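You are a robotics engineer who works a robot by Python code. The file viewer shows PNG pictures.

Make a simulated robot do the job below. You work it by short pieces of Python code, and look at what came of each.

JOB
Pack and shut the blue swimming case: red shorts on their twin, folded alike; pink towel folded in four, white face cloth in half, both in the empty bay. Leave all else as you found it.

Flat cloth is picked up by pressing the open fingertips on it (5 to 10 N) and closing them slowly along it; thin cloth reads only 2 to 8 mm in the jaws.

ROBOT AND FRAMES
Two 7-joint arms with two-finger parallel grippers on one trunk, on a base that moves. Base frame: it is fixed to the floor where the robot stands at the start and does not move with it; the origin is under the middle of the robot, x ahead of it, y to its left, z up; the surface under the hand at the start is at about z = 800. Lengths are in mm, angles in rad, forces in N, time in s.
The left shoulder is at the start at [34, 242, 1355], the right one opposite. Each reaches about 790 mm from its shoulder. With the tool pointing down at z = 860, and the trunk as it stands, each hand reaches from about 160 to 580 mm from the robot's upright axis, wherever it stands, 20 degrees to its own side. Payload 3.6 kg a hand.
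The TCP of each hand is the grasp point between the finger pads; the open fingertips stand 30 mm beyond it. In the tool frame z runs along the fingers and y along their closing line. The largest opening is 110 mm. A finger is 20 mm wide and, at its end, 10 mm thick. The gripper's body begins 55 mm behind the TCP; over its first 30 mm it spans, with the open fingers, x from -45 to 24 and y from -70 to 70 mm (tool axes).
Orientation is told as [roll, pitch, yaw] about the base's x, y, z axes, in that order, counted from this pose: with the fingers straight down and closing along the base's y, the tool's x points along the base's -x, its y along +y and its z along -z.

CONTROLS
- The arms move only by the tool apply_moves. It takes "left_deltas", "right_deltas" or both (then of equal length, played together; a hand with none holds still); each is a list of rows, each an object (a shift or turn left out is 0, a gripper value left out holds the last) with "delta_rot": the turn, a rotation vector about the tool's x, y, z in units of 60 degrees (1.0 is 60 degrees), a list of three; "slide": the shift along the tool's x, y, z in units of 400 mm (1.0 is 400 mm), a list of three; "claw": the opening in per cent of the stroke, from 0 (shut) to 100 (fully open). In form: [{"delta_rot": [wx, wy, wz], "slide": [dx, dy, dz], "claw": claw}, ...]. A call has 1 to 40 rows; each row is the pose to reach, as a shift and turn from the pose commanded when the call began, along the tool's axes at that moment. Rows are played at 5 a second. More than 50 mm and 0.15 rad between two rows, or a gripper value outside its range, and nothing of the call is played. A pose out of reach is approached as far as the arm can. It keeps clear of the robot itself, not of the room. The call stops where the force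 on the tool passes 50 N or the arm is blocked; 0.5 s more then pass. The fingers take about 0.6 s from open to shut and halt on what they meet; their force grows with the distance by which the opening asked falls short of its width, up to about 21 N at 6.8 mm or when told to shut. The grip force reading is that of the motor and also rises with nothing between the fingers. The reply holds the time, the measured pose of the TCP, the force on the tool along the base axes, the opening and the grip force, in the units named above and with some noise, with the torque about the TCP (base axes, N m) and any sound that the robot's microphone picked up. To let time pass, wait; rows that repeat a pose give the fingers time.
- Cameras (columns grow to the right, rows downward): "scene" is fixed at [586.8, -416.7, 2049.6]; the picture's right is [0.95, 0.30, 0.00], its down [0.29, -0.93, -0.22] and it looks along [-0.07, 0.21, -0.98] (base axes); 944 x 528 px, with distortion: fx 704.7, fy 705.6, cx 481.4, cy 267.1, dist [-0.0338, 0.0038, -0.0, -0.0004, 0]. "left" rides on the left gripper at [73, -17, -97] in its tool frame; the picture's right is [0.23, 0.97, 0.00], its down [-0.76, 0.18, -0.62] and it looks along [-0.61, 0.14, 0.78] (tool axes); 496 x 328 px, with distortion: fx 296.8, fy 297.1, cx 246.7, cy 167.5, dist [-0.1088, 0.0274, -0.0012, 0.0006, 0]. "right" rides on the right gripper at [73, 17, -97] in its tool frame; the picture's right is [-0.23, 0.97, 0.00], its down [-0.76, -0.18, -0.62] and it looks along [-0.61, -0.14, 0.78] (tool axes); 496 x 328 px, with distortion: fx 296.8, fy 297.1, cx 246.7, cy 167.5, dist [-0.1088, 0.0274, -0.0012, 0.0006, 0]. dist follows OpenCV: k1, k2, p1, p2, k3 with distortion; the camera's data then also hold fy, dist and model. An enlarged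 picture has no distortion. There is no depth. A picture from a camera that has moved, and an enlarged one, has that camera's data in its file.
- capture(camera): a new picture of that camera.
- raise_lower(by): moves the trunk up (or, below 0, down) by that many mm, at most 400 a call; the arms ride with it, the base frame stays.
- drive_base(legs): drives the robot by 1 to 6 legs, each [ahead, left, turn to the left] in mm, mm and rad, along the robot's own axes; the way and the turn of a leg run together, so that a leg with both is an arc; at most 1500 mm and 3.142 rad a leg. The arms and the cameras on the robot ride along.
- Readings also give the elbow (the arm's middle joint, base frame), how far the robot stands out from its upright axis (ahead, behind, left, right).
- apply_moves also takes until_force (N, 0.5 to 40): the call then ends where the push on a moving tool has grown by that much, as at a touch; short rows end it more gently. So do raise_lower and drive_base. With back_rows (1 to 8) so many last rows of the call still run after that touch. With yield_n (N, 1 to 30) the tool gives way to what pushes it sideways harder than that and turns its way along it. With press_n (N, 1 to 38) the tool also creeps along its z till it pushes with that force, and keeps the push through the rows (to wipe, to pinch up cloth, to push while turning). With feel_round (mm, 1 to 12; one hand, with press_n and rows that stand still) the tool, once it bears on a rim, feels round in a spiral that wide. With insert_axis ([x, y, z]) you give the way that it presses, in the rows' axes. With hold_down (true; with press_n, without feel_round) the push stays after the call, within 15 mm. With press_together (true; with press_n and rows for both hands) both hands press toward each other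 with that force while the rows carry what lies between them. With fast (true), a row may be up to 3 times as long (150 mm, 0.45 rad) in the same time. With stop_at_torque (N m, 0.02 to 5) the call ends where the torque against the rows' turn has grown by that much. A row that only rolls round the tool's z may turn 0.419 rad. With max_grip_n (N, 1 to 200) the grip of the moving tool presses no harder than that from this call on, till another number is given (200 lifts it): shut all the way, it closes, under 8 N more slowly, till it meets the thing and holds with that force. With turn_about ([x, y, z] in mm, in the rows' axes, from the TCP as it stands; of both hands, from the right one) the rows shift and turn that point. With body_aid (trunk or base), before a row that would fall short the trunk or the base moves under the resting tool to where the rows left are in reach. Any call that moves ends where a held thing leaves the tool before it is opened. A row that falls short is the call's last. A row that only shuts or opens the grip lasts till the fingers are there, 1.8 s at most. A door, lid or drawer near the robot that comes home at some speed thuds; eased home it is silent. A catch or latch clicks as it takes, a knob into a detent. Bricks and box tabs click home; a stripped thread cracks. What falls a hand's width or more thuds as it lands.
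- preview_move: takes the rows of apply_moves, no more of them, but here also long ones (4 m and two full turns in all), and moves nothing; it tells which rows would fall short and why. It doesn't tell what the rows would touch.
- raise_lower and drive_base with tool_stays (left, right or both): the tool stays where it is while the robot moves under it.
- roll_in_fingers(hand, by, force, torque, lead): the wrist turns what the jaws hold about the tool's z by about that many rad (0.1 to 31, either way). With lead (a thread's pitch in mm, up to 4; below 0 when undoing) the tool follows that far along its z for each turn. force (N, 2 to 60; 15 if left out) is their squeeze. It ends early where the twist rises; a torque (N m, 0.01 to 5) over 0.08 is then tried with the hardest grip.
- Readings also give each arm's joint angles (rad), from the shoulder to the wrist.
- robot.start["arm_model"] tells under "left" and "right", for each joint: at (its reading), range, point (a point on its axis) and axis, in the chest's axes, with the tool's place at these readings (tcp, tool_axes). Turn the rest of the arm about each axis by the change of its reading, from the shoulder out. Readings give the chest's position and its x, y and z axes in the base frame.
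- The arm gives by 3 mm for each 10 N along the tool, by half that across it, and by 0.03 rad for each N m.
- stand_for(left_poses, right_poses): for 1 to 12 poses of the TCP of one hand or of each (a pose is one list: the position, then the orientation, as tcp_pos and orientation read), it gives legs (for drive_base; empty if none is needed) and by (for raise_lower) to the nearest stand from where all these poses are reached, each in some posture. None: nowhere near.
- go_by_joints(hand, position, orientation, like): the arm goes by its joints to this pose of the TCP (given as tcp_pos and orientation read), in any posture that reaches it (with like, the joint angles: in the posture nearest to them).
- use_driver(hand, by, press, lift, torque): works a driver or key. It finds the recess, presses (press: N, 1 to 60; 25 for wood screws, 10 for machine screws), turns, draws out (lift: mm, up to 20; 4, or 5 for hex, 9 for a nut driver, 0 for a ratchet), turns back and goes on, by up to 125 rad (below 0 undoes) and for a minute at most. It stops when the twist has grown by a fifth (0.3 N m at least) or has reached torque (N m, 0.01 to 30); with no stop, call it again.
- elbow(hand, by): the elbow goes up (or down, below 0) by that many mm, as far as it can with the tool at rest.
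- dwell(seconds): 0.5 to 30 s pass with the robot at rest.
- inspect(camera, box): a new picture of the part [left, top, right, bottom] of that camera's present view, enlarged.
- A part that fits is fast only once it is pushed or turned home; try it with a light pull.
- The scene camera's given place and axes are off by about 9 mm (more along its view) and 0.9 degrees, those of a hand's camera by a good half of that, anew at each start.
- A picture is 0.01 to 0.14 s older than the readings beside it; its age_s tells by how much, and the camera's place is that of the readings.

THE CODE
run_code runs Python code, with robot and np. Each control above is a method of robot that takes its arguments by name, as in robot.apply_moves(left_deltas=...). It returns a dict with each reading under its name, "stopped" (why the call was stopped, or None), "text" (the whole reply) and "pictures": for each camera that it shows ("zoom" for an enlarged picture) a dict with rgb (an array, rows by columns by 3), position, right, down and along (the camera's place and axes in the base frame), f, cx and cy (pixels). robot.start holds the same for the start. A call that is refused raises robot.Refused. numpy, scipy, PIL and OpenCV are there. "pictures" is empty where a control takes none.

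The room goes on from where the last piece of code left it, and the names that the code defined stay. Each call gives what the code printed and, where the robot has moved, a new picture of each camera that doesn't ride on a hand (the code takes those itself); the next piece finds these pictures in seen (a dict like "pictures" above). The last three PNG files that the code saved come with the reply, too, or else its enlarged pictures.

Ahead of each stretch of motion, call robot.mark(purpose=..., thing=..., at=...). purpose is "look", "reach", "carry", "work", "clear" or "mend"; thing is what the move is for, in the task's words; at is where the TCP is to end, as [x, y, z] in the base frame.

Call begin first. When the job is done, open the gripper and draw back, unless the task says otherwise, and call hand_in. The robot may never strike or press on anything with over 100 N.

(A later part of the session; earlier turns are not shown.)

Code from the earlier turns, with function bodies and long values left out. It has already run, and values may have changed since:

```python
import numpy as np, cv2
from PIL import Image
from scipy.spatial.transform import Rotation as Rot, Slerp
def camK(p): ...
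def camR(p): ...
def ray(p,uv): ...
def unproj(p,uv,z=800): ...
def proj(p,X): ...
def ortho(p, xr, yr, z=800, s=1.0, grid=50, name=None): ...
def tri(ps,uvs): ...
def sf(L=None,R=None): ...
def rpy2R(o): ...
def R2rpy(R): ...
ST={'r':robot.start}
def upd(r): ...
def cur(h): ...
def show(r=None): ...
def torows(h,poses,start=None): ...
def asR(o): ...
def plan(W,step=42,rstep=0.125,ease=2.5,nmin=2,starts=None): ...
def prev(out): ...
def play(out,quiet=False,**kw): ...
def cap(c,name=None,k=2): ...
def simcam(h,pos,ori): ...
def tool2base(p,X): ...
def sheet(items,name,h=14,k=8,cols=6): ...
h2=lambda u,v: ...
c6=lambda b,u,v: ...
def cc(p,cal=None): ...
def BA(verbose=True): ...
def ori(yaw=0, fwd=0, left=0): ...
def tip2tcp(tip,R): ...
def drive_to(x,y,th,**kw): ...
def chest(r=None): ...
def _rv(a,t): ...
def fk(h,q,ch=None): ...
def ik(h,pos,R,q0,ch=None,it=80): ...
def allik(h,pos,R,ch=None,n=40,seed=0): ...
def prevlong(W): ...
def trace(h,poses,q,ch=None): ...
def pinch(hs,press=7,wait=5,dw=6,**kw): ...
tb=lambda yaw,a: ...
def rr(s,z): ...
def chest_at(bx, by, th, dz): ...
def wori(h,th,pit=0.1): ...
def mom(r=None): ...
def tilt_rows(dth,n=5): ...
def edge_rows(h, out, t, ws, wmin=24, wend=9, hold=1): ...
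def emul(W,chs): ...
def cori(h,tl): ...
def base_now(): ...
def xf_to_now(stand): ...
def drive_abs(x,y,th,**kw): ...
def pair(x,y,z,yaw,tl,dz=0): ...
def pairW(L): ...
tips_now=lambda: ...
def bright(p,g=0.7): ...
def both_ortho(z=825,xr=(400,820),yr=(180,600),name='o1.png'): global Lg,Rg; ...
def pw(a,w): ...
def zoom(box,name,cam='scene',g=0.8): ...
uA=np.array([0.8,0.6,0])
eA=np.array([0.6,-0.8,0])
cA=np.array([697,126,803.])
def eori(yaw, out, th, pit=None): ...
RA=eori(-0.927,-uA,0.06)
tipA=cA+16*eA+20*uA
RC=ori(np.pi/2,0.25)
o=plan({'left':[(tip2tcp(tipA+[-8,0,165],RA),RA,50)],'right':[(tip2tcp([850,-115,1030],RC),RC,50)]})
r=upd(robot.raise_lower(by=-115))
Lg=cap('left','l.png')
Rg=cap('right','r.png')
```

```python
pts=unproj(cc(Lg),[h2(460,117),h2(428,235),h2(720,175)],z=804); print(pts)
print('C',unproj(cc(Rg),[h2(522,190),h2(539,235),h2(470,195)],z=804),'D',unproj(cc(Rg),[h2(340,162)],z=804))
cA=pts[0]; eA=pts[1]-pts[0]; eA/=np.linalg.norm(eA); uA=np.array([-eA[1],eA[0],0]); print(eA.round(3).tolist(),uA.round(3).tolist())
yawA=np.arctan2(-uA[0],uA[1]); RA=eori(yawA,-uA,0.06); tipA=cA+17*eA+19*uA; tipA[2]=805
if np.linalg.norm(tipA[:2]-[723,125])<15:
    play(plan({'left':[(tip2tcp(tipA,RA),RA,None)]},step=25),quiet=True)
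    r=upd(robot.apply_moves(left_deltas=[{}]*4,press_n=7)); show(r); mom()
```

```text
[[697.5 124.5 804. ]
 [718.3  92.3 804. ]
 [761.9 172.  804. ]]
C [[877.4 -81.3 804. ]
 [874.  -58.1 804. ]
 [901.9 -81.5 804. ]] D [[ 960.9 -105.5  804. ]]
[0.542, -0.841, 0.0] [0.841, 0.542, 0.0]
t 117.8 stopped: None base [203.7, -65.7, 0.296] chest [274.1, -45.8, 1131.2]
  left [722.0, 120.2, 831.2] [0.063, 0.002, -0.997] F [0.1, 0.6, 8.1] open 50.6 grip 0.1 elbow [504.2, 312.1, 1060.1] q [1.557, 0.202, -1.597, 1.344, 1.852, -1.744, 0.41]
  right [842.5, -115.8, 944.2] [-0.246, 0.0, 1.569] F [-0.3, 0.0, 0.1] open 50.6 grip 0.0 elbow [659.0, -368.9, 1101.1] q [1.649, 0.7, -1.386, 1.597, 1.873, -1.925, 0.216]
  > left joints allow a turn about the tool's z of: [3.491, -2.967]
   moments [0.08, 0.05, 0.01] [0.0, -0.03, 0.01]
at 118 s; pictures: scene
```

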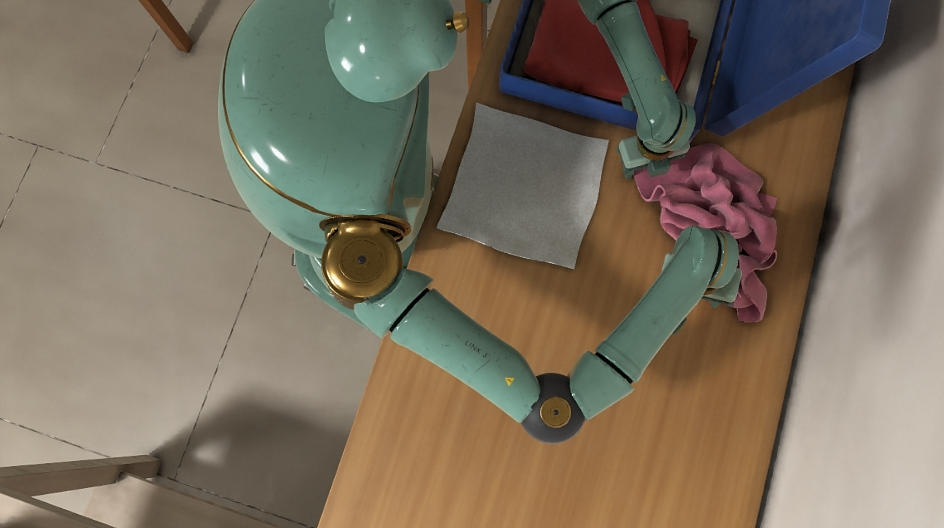

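```python
o={'left':edge_rows('left',-uA,3.6,[44,38,32,26,20,14,0],wmin=22,wend=7)}
play(o,press_n=7)
Lg=cap('left','l.png')
pL,RL=cur('left'); print('tip',pL+30*RL[:,2])
R1_=ori(-1.25,0.35); R2_=ori(-1.35,0.7)
o=plan({'left':[(pL+[-5,-3,50],RL,None),(tip2tcp([730,115,1020],R1_),R1_,None),(tip2tcp([745,120,1170],R2_),R2_,None)]},step=36); r=prev(o)
if 'every row' in r['text'] and ST['r']['left_opening']>3:
    robot.mark(purpose='work',thing='pink towel',at=tip2tcp([745,120,1170],R2_).tolist())
    play(o); Lg=cap('left','l2.png'); Rg=cap('right','r.png')
```

```text
t 119.7 stopped: None base [203.7, -65.7, 0.296] chest [273.9, -45.9, 1131.0]
  left [738.3, 130.8, 831.7] [0.11, -0.002, -0.994] F [-1.3, -1.4, 5.7] open 8.0 grip 10.1 elbow [505.0, 308.9, 1060.1] q [1.559, 0.194, -1.592, 1.295, 1.803, -1.724, 0.368]
  right [842.4, -116.0, 944.4] [-0.246, 0.0, 1.569] F [-0.4, 0.0, 0.1] open 50.6 grip 0.0 elbow [659.0, -368.9, 1101.1] q [1.649, 0.7, -1.386, 1.597, 1.873, -1.925, 0.216]
  > left joints allow a turn about the tool's z of: [3.316, -2.967]
tip [741.1 132.5 801.9]
12 rows; every row is in reach
t 122.6 stopped: None base [203.7, -65.7, 0.296] chest [275.4, -45.3, 1129.4]
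  left [726.6, 118.8, 1190.3] [0.688, -0.136, -1.402] F [0.4, -0.6, -0.6] open 4.6 grip 20.7 elbow [471.0, 353.2, 1230.0] q [2.101, 0.356, -1.283, 1.698, 1.939, -1.934, 0.316]
  right [843.1, -115.6, 943.5] [-0.246, 0.0, 1.569] F [-0.1, 0.1, 0.0] open 50.6 grip 0.1 elbow [659.1, -368.9, 1099.9] q [1.655, 0.702, -1.384, 1.6, 1.878, -1.929, 0.22]
  > left joints allow a turn about the tool's z of: [3.665, -3.316]
at 123 s; pictures: scene, l.png, l2.png, r.png
```

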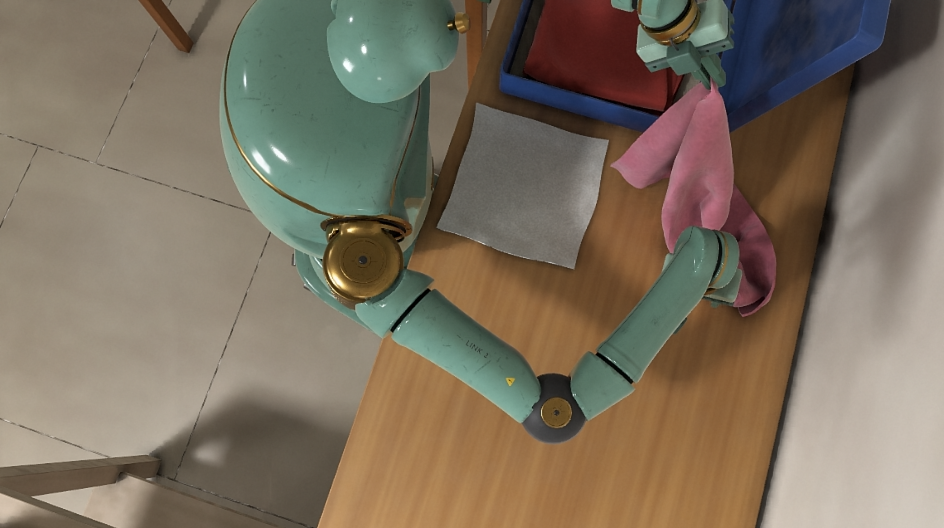

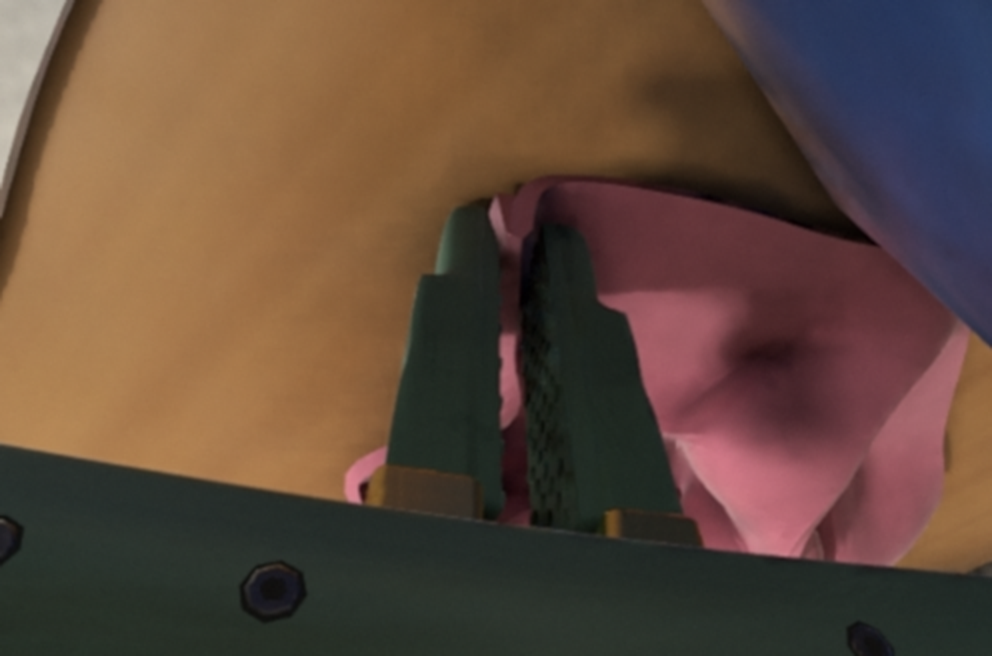

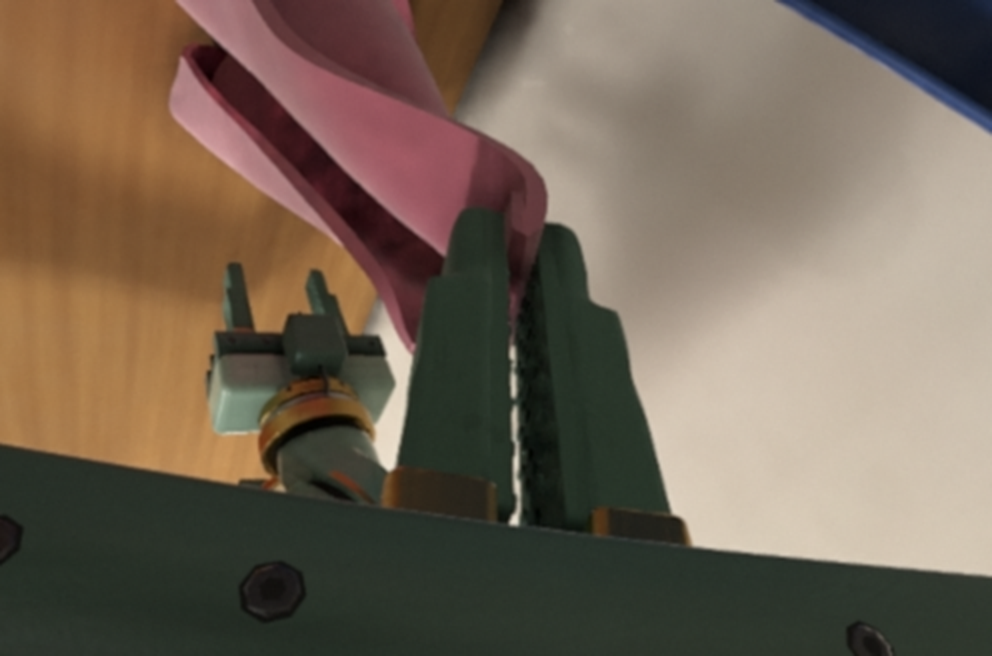

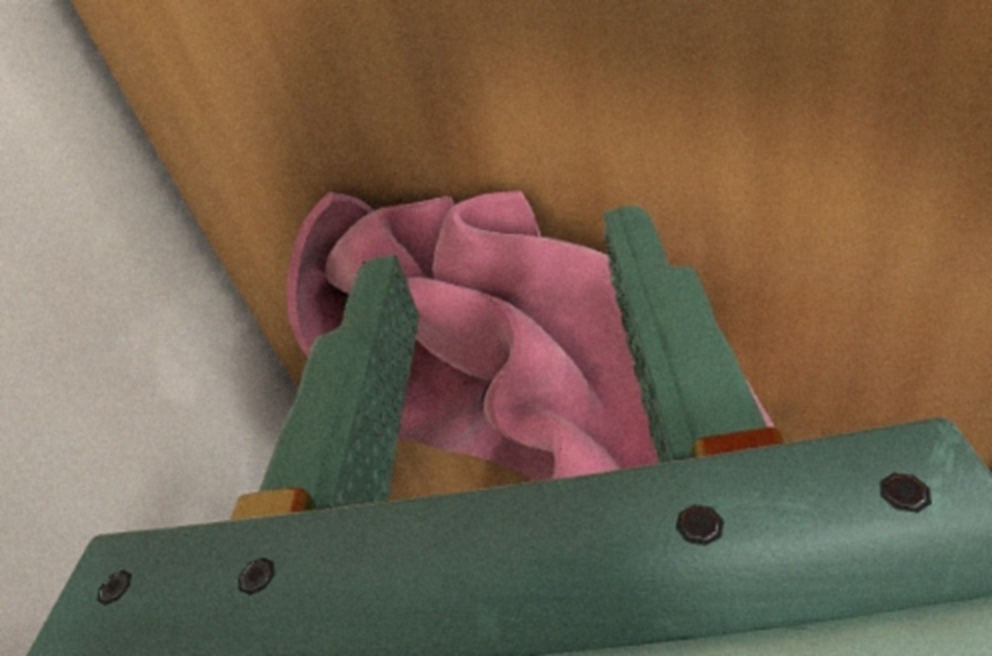

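```python
Z=zoom([590,70,800,330],'z1.png'); Z2=zoom([590,110,760,230],'z2.png'); Z3=zoom([130,70,400,250],'z3.png','right')
S=cap('scene')
for z in [803,830,860,900]: print(z,unproj(cc(S),[(611,166),(637,188),(663,215),(668,248)],z=z).round().tolist())
```

```text
803 [[665.0, 110.0, 803.0], [723.0, 84.0, 803.0], [783.0, 48.0, 803.0], [808.0, -10.0, 803.0]]
830 [[664.0, 99.0, 830.0], [720.0, 73.0, 830.0], [779.0, 38.0, 830.0], [803.0, -19.0, 830.0]]
860 [[662.0, 86.0, 860.0], [717.0, 61.0, 860.0], [774.0, 27.0, 860.0], [798.0, -29.0, 860.0]]
900 [[659.0, 70.0, 900.0], [713.0, 45.0, 900.0], [768.0, 12.0, 900.0], [790.0, -42.0, 900.0]]
at 126 s; pictures: z1.png, z2.png, z3.png
```

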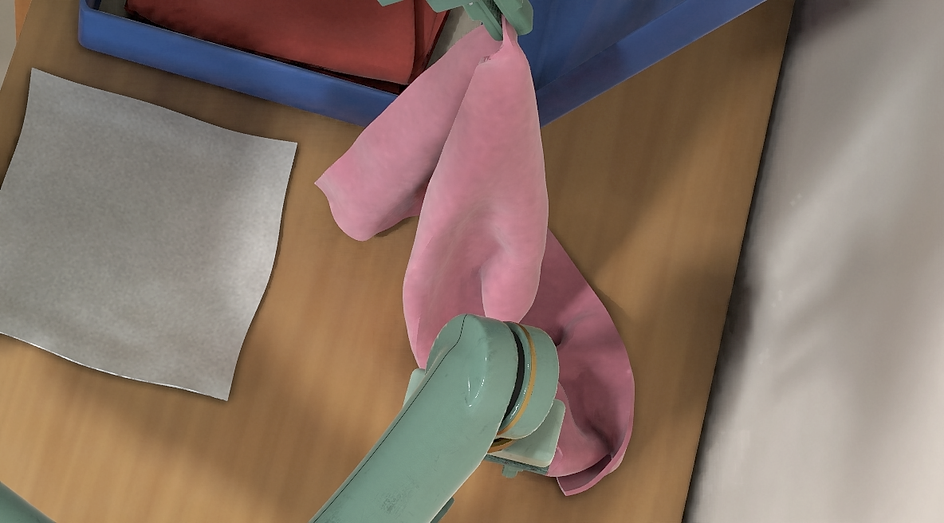

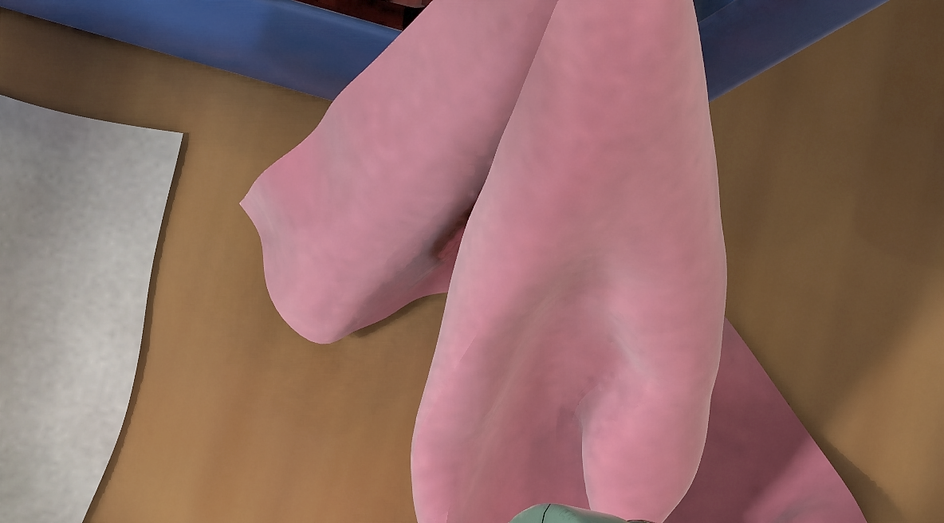

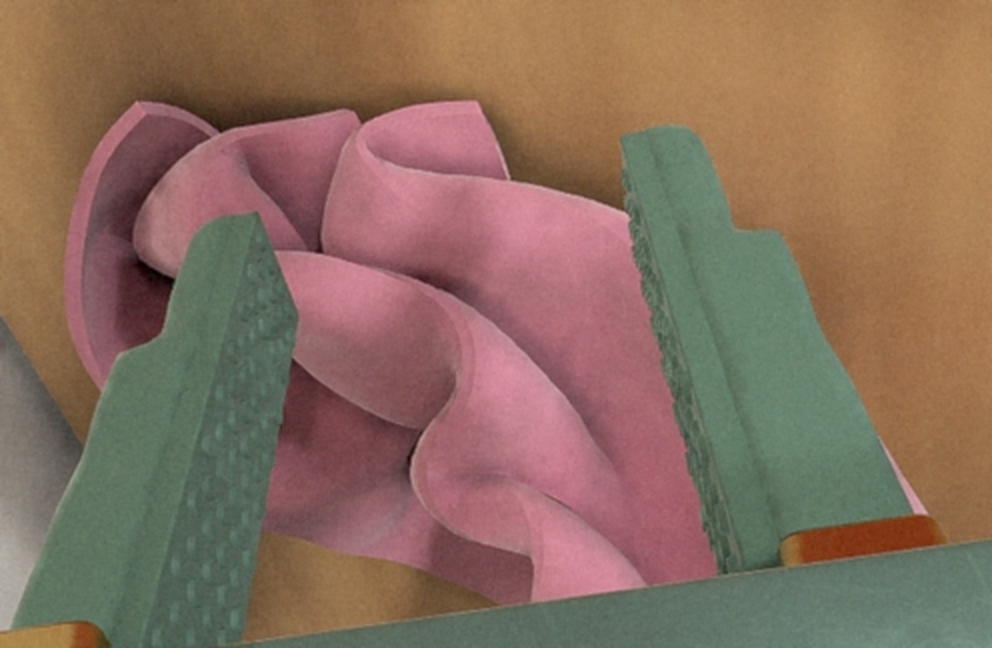

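```python
R3_=ori(-1.2,0.95)
o=plan({'left':[(tip2tcp([700,150,1240],ori(-1.3,0.85)),ori(-1.3,0.85),None),(tip2tcp([660,180,1262],R3_),R3_,None)]},step=28); r=prev(o)
if 'every row' in r['text']:
    play(o); Rg=cap('right','r.png'); Z=zoom([560,70,800,330],'z1.png')
```

```text
7 rows; every row is in reach
t 128.1 stopped: None base [203.7, -65.7, 0.296] chest [274.9, -45.1, 1129.8]
  left [635.3, 180.6, 1279.1] [0.914, -0.297, -1.349] F [0.6, -0.2, -0.7] open 4.6 grip 20.9 elbow [386.9, 422.1, 1262.0] q [2.279, 0.672, -1.18, 2.019, 2.021, -1.934, 0.511]
  right [842.8, -115.4, 944.2] [-0.246, 0.0, 1.569] F [0.2, 0.0, 0.0] open 50.6 grip 0.1 elbow [659.0, -370.0, 1100.1] q [1.655, 0.702, -1.384, 1.6, 1.878, -1.929, 0.218]
  > left joints allow a turn about the tool's z of: [4.014, -2.618]
at 129 s; pictures: scene, r.png, z1.png
```

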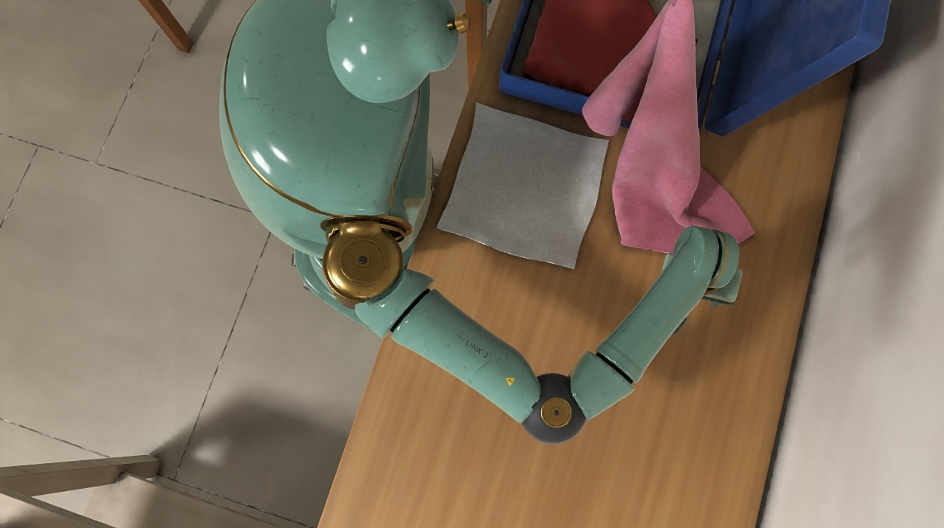

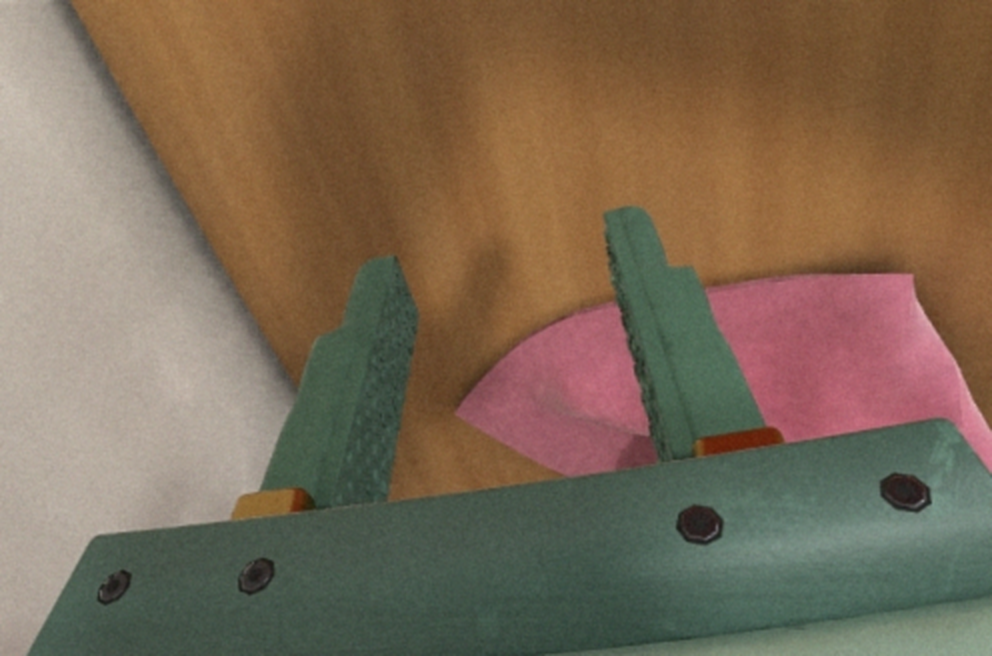

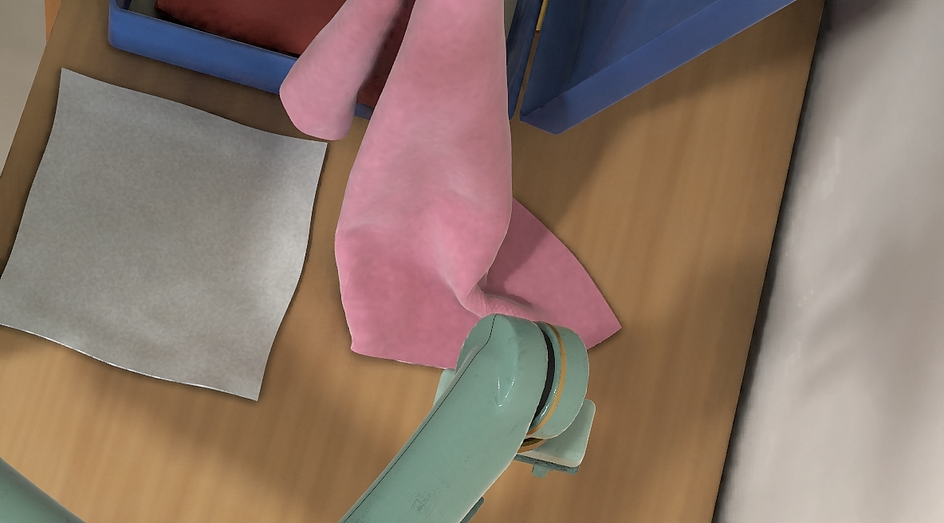

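```python
S=cap('scene')
pc=unproj(cc(Rg),[h2(913,274),h2(918,300),h2(950,352),h2(830,273),h2(710,288),h2(600,305),h2(520,345),h2(455,412)],z=805); print(pc, np.linalg.norm(np.diff(pc[[0,3,4,5,6,7]],axis=0),axis=1).sum())
ortho(cc(S),(620,1000),(-150,230),z=804,s=2.4,name='o1.png')
```

```text
[[716.8 -29.2 805. ]
 [712.4 -15.4 805. ]
 [693.2  14.9 805. ]
 [749.8 -31.4 805. ]
 [799.7 -26.  805. ]
 [850.8 -18.5 805. ]
 [896.5   6.2 805. ]
 [949.9  60.  805. ]] 262.6724731450182
at 131 s; pictures: o1.png
```

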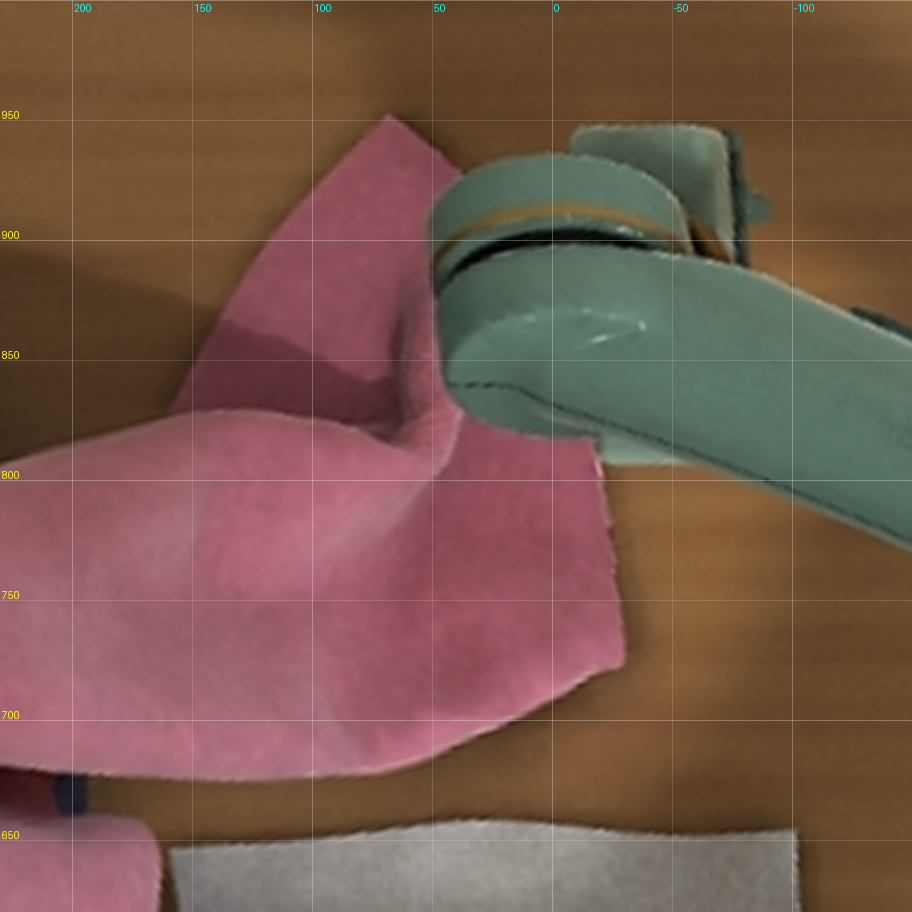

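```python
aC=0.24; uC=np.array([np.cos(aC),np.sin(aC),0]); RC=eori(np.pi/2+aC,-uC,0.06); tipC=np.array([731.5,-9,805])
robot.mark(purpose='reach',thing='pink towel',at=tip2tcp(tipC,RC).tolist())
o=plan({'right':[(tip2tcp(tipC+[8,-22,55],RC),RC,None),(tip2tcp(tipC+[0,-5,28],RC),RC,None)]},step=32); r=prev(o)
if 'every row' in r['text']:
    play(o); Rh=cap('right','r.png')
```

```text
8 rows; every row is in reach
t 133.8 stopped: None base [203.7, -65.7, 0.296] chest [275.0, -45.3, 1129.8]
  left [635.8, 180.2, 1279.2] [0.915, -0.295, -1.349] F [0.4, -0.4, -0.6] open 4.6 grip 20.9 elbow [387.0, 421.0, 1261.8] q [2.281, 0.672, -1.182, 2.018, 2.019, -1.936, 0.511]
  right [729.4, -14.4, 862.5] [-0.065, 0.0, 1.81] F [0.1, -0.3, 0.3] open 50.6 grip 0.0 elbow [667.0, -303.0, 1057.9] q [1.532, 0.478, -1.482, 1.693, 1.895, -1.885, 0.291]
  > right joints allow a turn about the tool's z of: [2.793, -3.665]
at 134 s; pictures: scene, r.png
```

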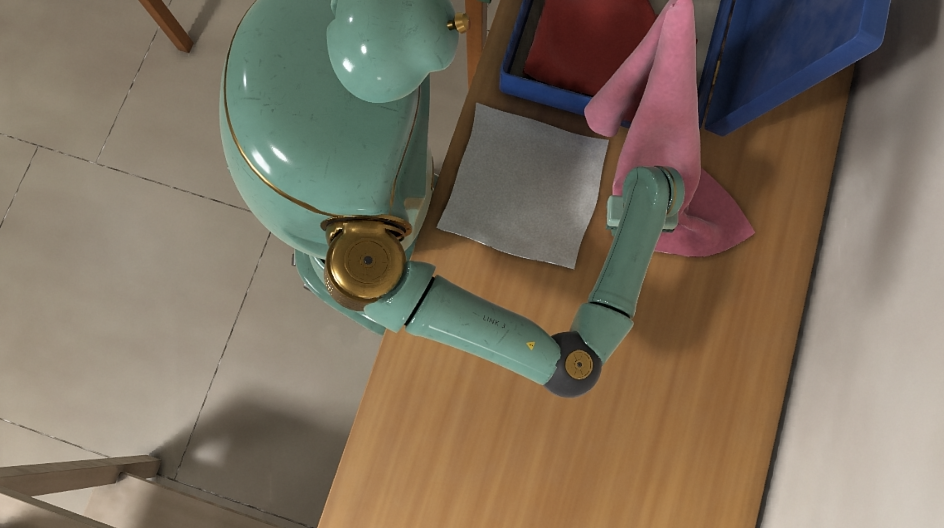

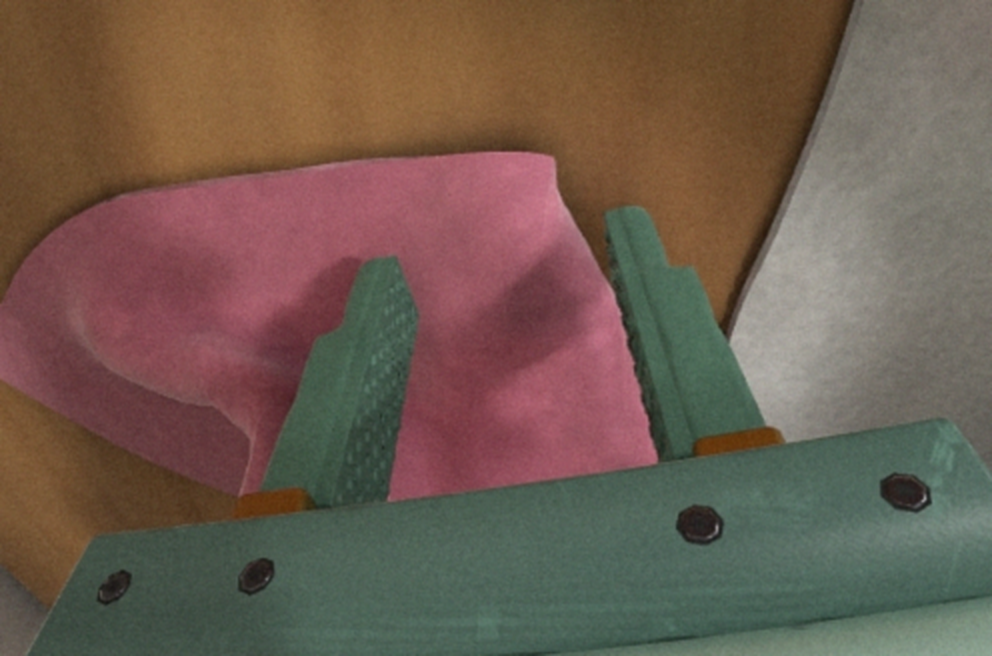

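```python
X_,e_=tri([cc(Rg),cc(Rh)],[h2(913,274),h2(555,157)]); print(X_,e_)
pc=unproj(cc(Rh),[h2(555,157),h2(558,195),h2(585,245),h2(615,300),h2(480,152),h2(380,158)],z=807); print(pc)
eC=np.array([-uC[1],uC[0],0])
loc=(pc-pc[0])@np.array([uC,eC]).T; print(loc)
ue=min(loc[1,0],loc[2,0])
tipC=pc[0]+18*eC+(ue+20)*uC; tipC[2]=805; print(tipC)
if np.linalg.norm(tipC[:2]-[731,-10])<14:
    play(plan({'right':[(tip2tcp(tipC,RC),RC,None)]},step=22),quiet=True)
    r=upd(robot.apply_moves(right_deltas=[{}]*4,press_n=7)); show(r); mom()
    o={'right':edge_rows('right',-uC,3.6,[44,38,32,26,20,14,0],wmin=22,wend=7)}
    play(o,press_n=7); Rh=cap('right','r.png')
```

```text
[720.  -33.8 812.4] [np.float64(0.6176664267704443), np.float64(0.617666426770469)]
[[720.1 -31.1 807. ]
 [718.5 -20.2 807. ]
 [709.5  -4.7 807. ]
 [698.1  14.4 807. ]
 [740.2 -31.7 807. ]
 [767.6 -29.2 807. ]]
[[  0.    0. ]
 [  1.   11. ]
 [ -4.1  28.2]
 [-10.6  49.4]
 [ 19.3  -5.3]
 [ 46.5  -9.4]]
[731.3  -9.9 805. ]
t 136.6 stopped: None base [203.7, -65.7, 0.296] chest [274.7, -45.6, 1129.5]
  left [635.4, 180.1, 1279.2] [0.915, -0.295, -1.349] F [0.4, -0.5, -0.7] open 4.6 grip 21.6 elbow [386.9, 421.9, 1262.1] q [2.279, 0.672, -1.182, 2.019, 2.019, -1.936, 0.511]
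  right [729.7, -10.1, 834.1] [-0.061, -0.002, 1.81] F [0.2, -0.7, 6.1] open 49.8 grip 0.2 elbow [662.8, -296.9, 1040.9] q [1.471, 0.456, -1.487, 1.648, 1.819, -1.84, 0.251]
  > right joints allow a turn about the tool's z of: [2.793, -3.316]
   moments [0.07, 0.12, 0.01] [0.01, -0.11, -0.01]
t 138.5 stopped: None base [203.6, -65.7, 0.296] chest [274.5, -45.6, 1129.5]
  left [635.1, 180.1, 1279.3] [0.915, -0.295, -1.349] F [0.4, -0.5, -0.6] open 4.6 grip 21.0 elbow [386.9, 421.0, 1262.0] q [2.279, 0.672, -1.182, 2.019, 2.019, -1.936, 0.511]
  right [748.6, -5.8, 834.7] [-0.11, -0.002, 1.812] F [-2.2, -1.1, 7.2] open 7.6 grip 8.9 elbow [663.0, -292.9, 1039.9] q [1.468, 0.442, -1.473, 1.599, 1.761, -1.815, 0.202]
  > right joints allow a turn about the tool's z of: [2.793, -3.142]
at 139 s; pictures: scene, r.png
```

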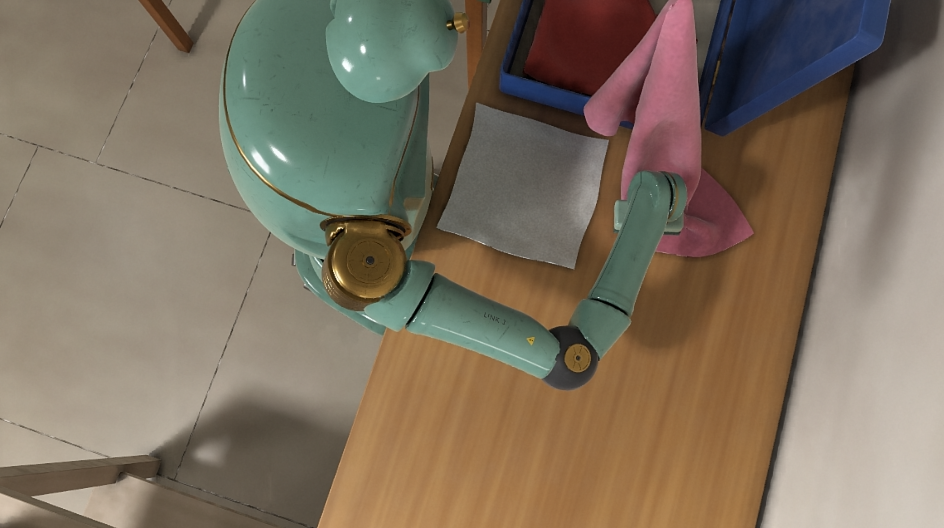

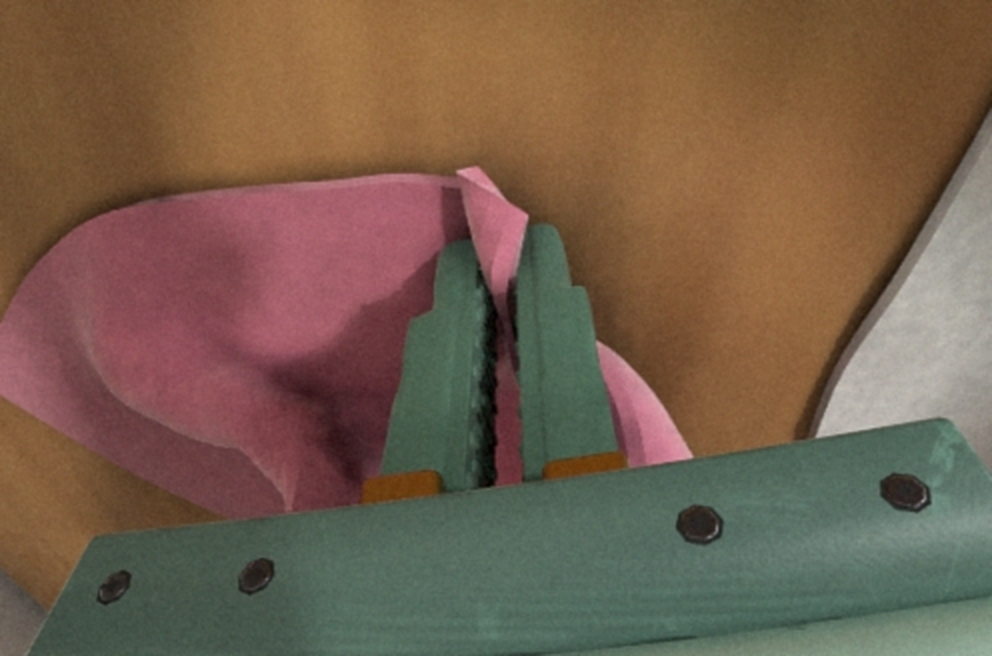

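```python
robot.mark(purpose='carry',thing='pink towel',at=[480,-680,845])
r=upd(robot.raise_lower(by=270,tool_stays='left')); show(r); mom()
b=base_now(); print(b)
def rb(x,y,z,b=None):
    b=base_now() if b is None else b
    return np.array([b[0],b[1],0])+Rot.from_rotvec([0,0,b[2]]).apply([x,y,z])
def rbR(R,b=None):
    b=base_now() if b is None else b
    return Rot.from_rotvec([0,0,b[2]]).as_matrix()@R
AL=rbR(ori(-np.pi/2,0.35)); AR=rbR(ori(np.pi/2,0.35))
o=plan({'left':[(tip2tcp(rb(480,240,1260),AL),AL,None)],'right':[(tip2tcp(rb(480,-240,1260),AR),AR,None)]},step=30); r=prev(o)
if 'every row' in r['text']:
    play(o); mom(); Lg=cap('left','l.png'); Rg=cap('right','r.png')
```

```text
t 143.4 stopped: None base [203.7, -65.7, 0.296] chest [213.5, -63.9, 1397.5]
  left [635.3, 180.0, 1278.5] [0.913, -0.298, -1.351] F [0.4, -0.3, -0.3] open 4.6 grip 21.1 elbow [337.0, 430.9, 1364.0] q [1.442, 0.768, -1.426, 2.225, 1.079, -1.539, 0.487]
  right [749.3, -5.4, 1101.8] [-0.115, 0.0, 1.814] F [0.1, -0.1, -0.4] open 7.6 grip 9.5 elbow [602.1, -271.1, 1309.1] q [1.288, 0.312, -1.41, 1.257, 1.73, -1.777, -0.038]
   moments [0.05, 0.13, 0.0] [0.01, 0.03, 0.01]
[204.4 -66.6   0.3]
10 rows; every row is in reach
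t 146.0 stopped: None base [203.7, -65.7, 0.296] chest [213.2, -64.3, 1397.5]
  left [585.0, 298.1, 1289.1] [0.356, -0.004, -1.272] F [0.3, -0.8, -0.3] open 4.6 grip 20.6 elbow [295.0, 455.0, 1423.1] q [1.707, 0.927, -1.477, 1.97, 1.984, -1.857, 0.065]
  right [723.6, -161.6, 1288.8] [-0.347, 0.0, 1.862] F [0.4, 0.1, -0.3] open 7.1 grip 9.2 elbow [571.9, -447.2, 1400.1] q [1.574, 0.909, -1.311, 1.962, 2.005, -1.984, 0.101]
  > left joints allow a turn about the tool's z of: [3.491, -3.316]
  > right joints allow a turn about the tool's z of: [2.967, -3.491]
   moments [0.07, -0.03, 0.05] [0.0, 0.11, 0.01]
at 147 s; pictures: scene, l.png, r.png
```

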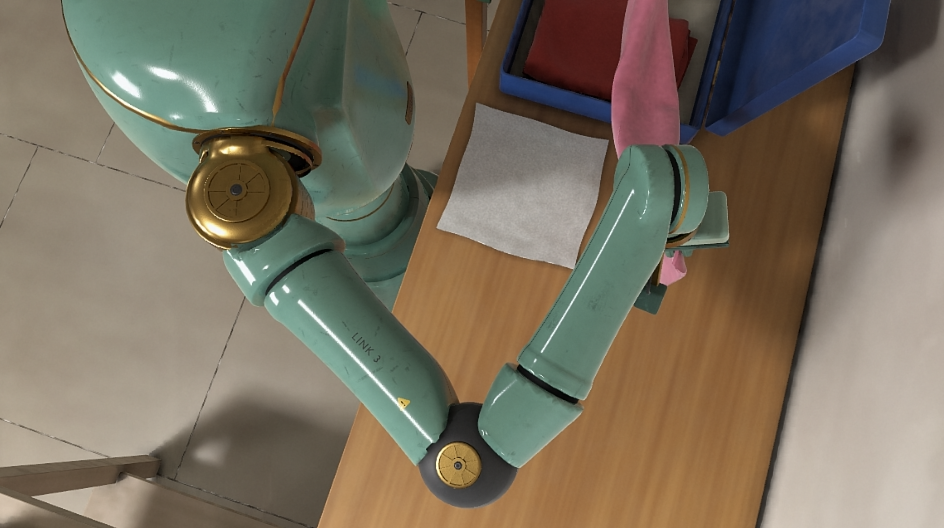

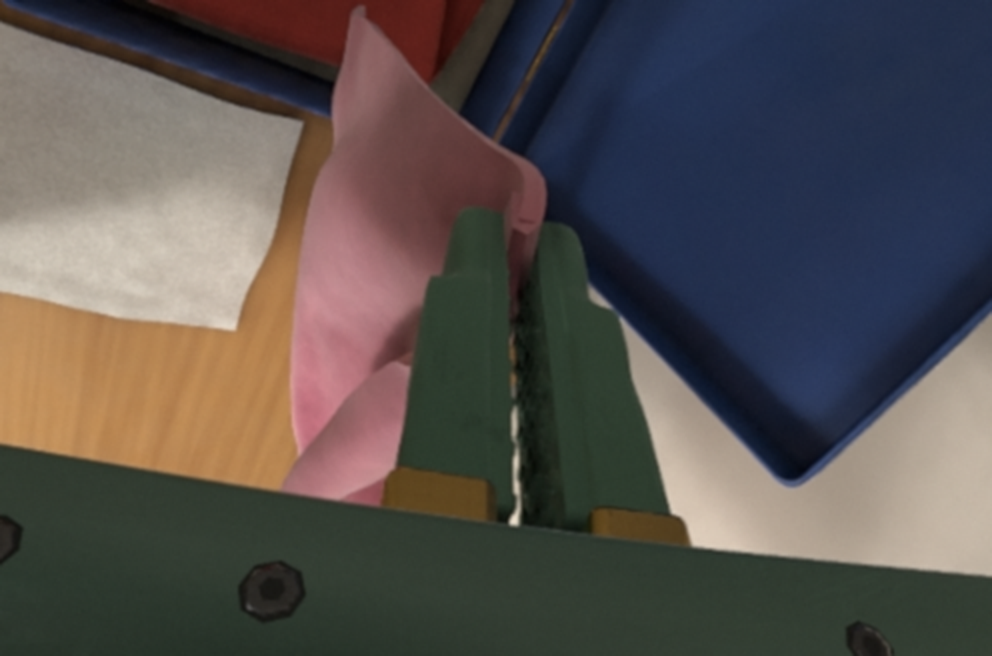

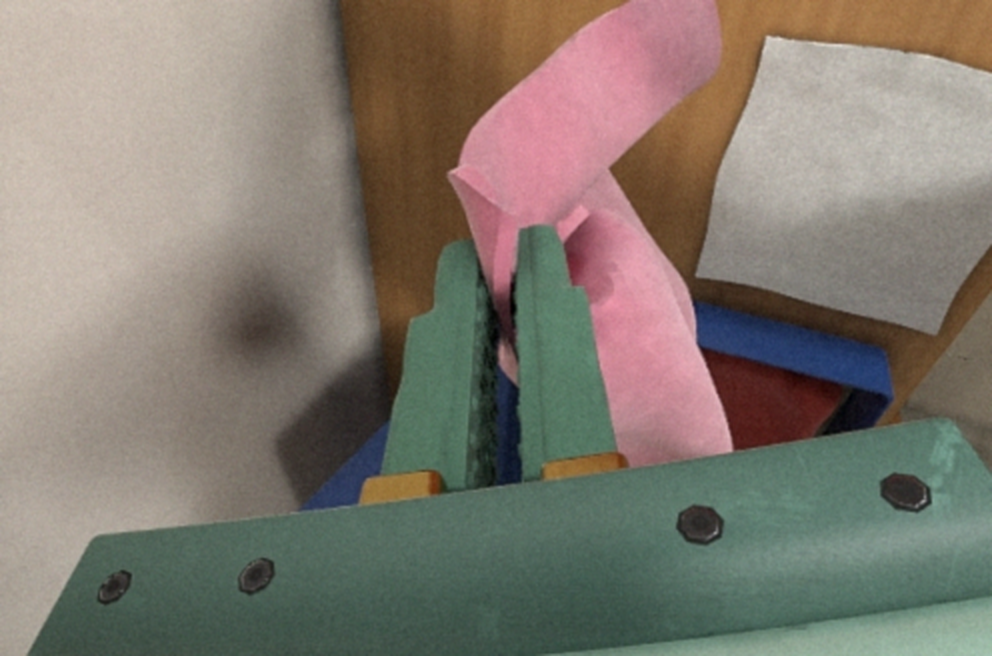

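```python
b=base_now(); yb=np.array([-np.sin(b[2]),np.cos(b[2]),0])
pL,RL=cur('left'); pR,RR=cur('right')
o={'left':[(pL+yb*s,RL,None) for s in np.arange(1,21)*3.0],'right':[(pR-yb*s,RR,None) for s in np.arange(1,21)*3.0]}
r=prev(o)
if 'every row' in r['text']:
    play(o,until_force=1.5); mom(); t=tips_now(); print('sep',np.linalg.norm(t[0]-t[1])); Lg=cap('left','l.png'); Rg=cap('right','r.png')
```

```text
20 rows; every row is in reach
t 152.8 stopped: stopped in row 15 (left hand): the force on the tool changed by as much as was asked; the commanded pose now lies on the row's line, as far along as the tool got base [203.7, -65.7, 0.296] chest [213.3, -64.0, 1397.5]
  left [573.5, 336.2, 1289.2] [0.356, -0.005, -1.272] F [0.6, -2.2, -0.3] open 4.6 grip 20.6 elbow [266.9, 467.9, 1417.1] q [1.682, 1.026, -1.449, 1.963, 1.984, -1.841, -0.049]
  right [735.3, -198.7, 1288.5] [-0.345, -0.002, 1.864] F [-0.3, 1.3, -0.6] open 7.3 grip 8.8 elbow [556.1, -472.0, 1396.1] q [1.546, 1.005, -1.278, 1.951, 2.004, -1.962, -0.017]
  > left joints allow a turn about the tool's z of: [3.316, -3.142]
  > right joints allow a turn about the tool's z of: [3.142, -3.316]
  > stopped in row 15 (left hand): the force on the tool changed by as much as was asked; the commanded pose now lies on the row's line, as far along as the tool got
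   moments [0.03, -0.05, 0.03] [0.04, 0.06, 0.02]
sep 558.6975521943988
at 153 s; pictures: scene, l.png, r.png
```

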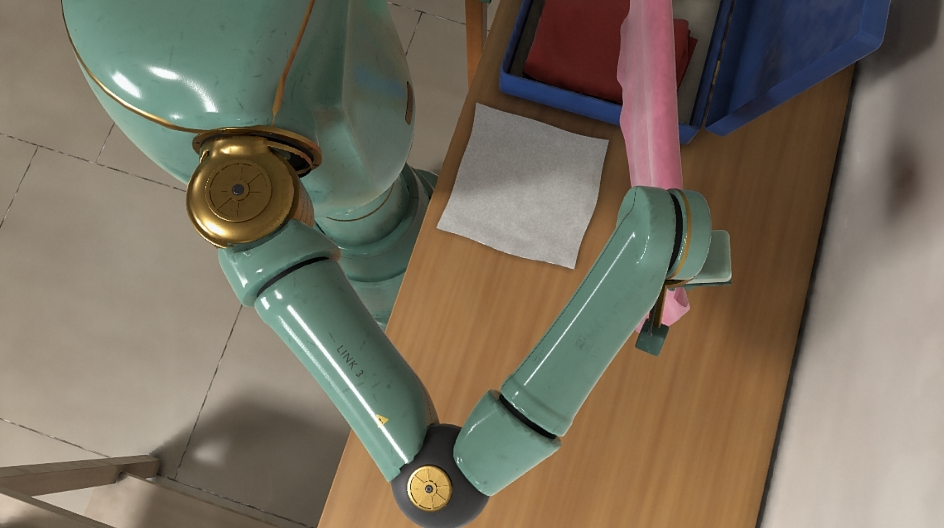

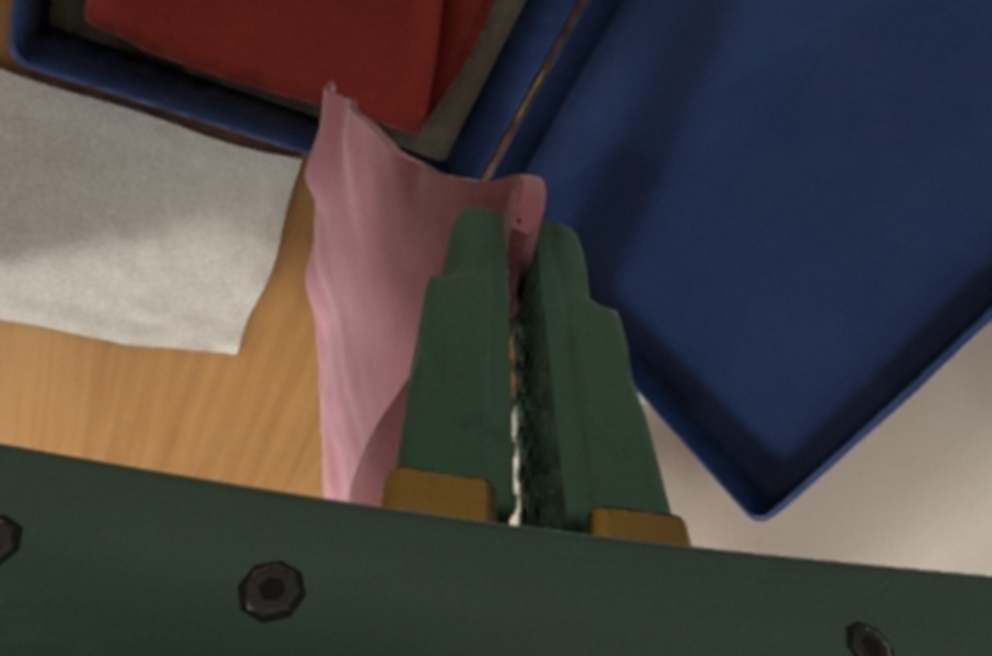

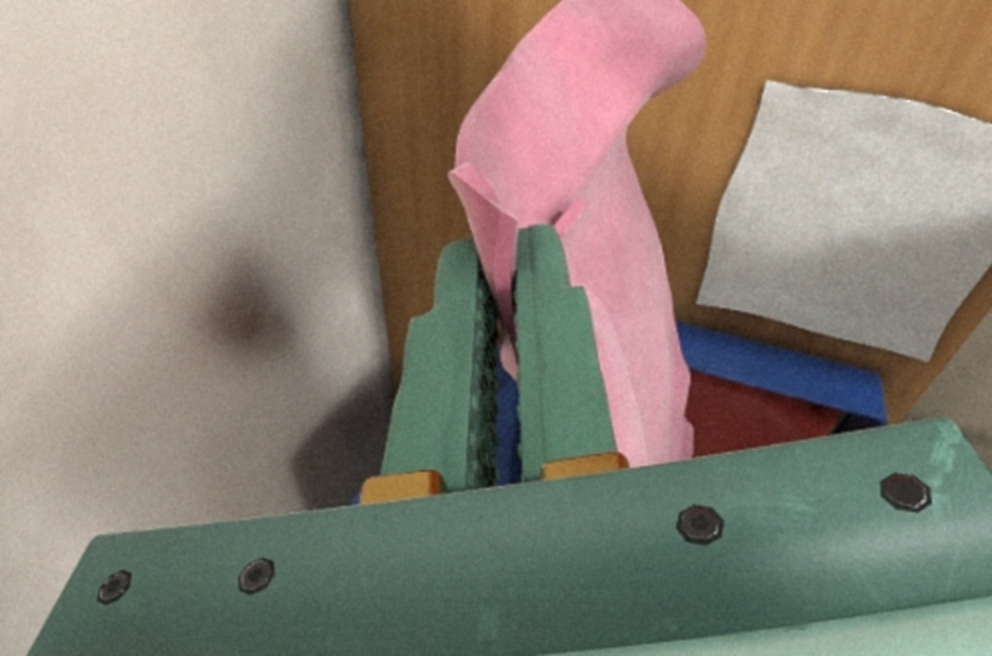

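```python
drive_abs(170,-432,0.0); mom()
Lg=cap('left','l.png'); Rg=cap('right','r.png'); S=cap('scene')
```

```text
t 157.6 stopped: None base [171.0, -428.5, 0.01] chest [181.8, -427.7, 1397.3]
  left [640.6, -146.0, 1288.5] [0.354, -0.007, -1.558] F [0.1, -1.8, -0.5] open 4.6 grip 21.1 elbow [383.0, 66.1, 1417.0] q [1.684, 1.025, -1.45, 1.962, 1.986, -1.841, -0.047]
  right [644.3, -704.3, 1288.5] [-0.345, 0.0, 1.578] F [0.3, 1.7, -0.6] open 6.9 grip 8.2 elbow [393.9, -917.9, 1396.0] q [1.545, 1.005, -1.276, 1.953, 2.002, -1.96, -0.017]
base [172.325, -427.759, 0.006]
   moments [-0.02, 0.0, 0.06] [0.0, 0.05, 0.04]
at 159 s; pictures: scene, l.png, r.png
```

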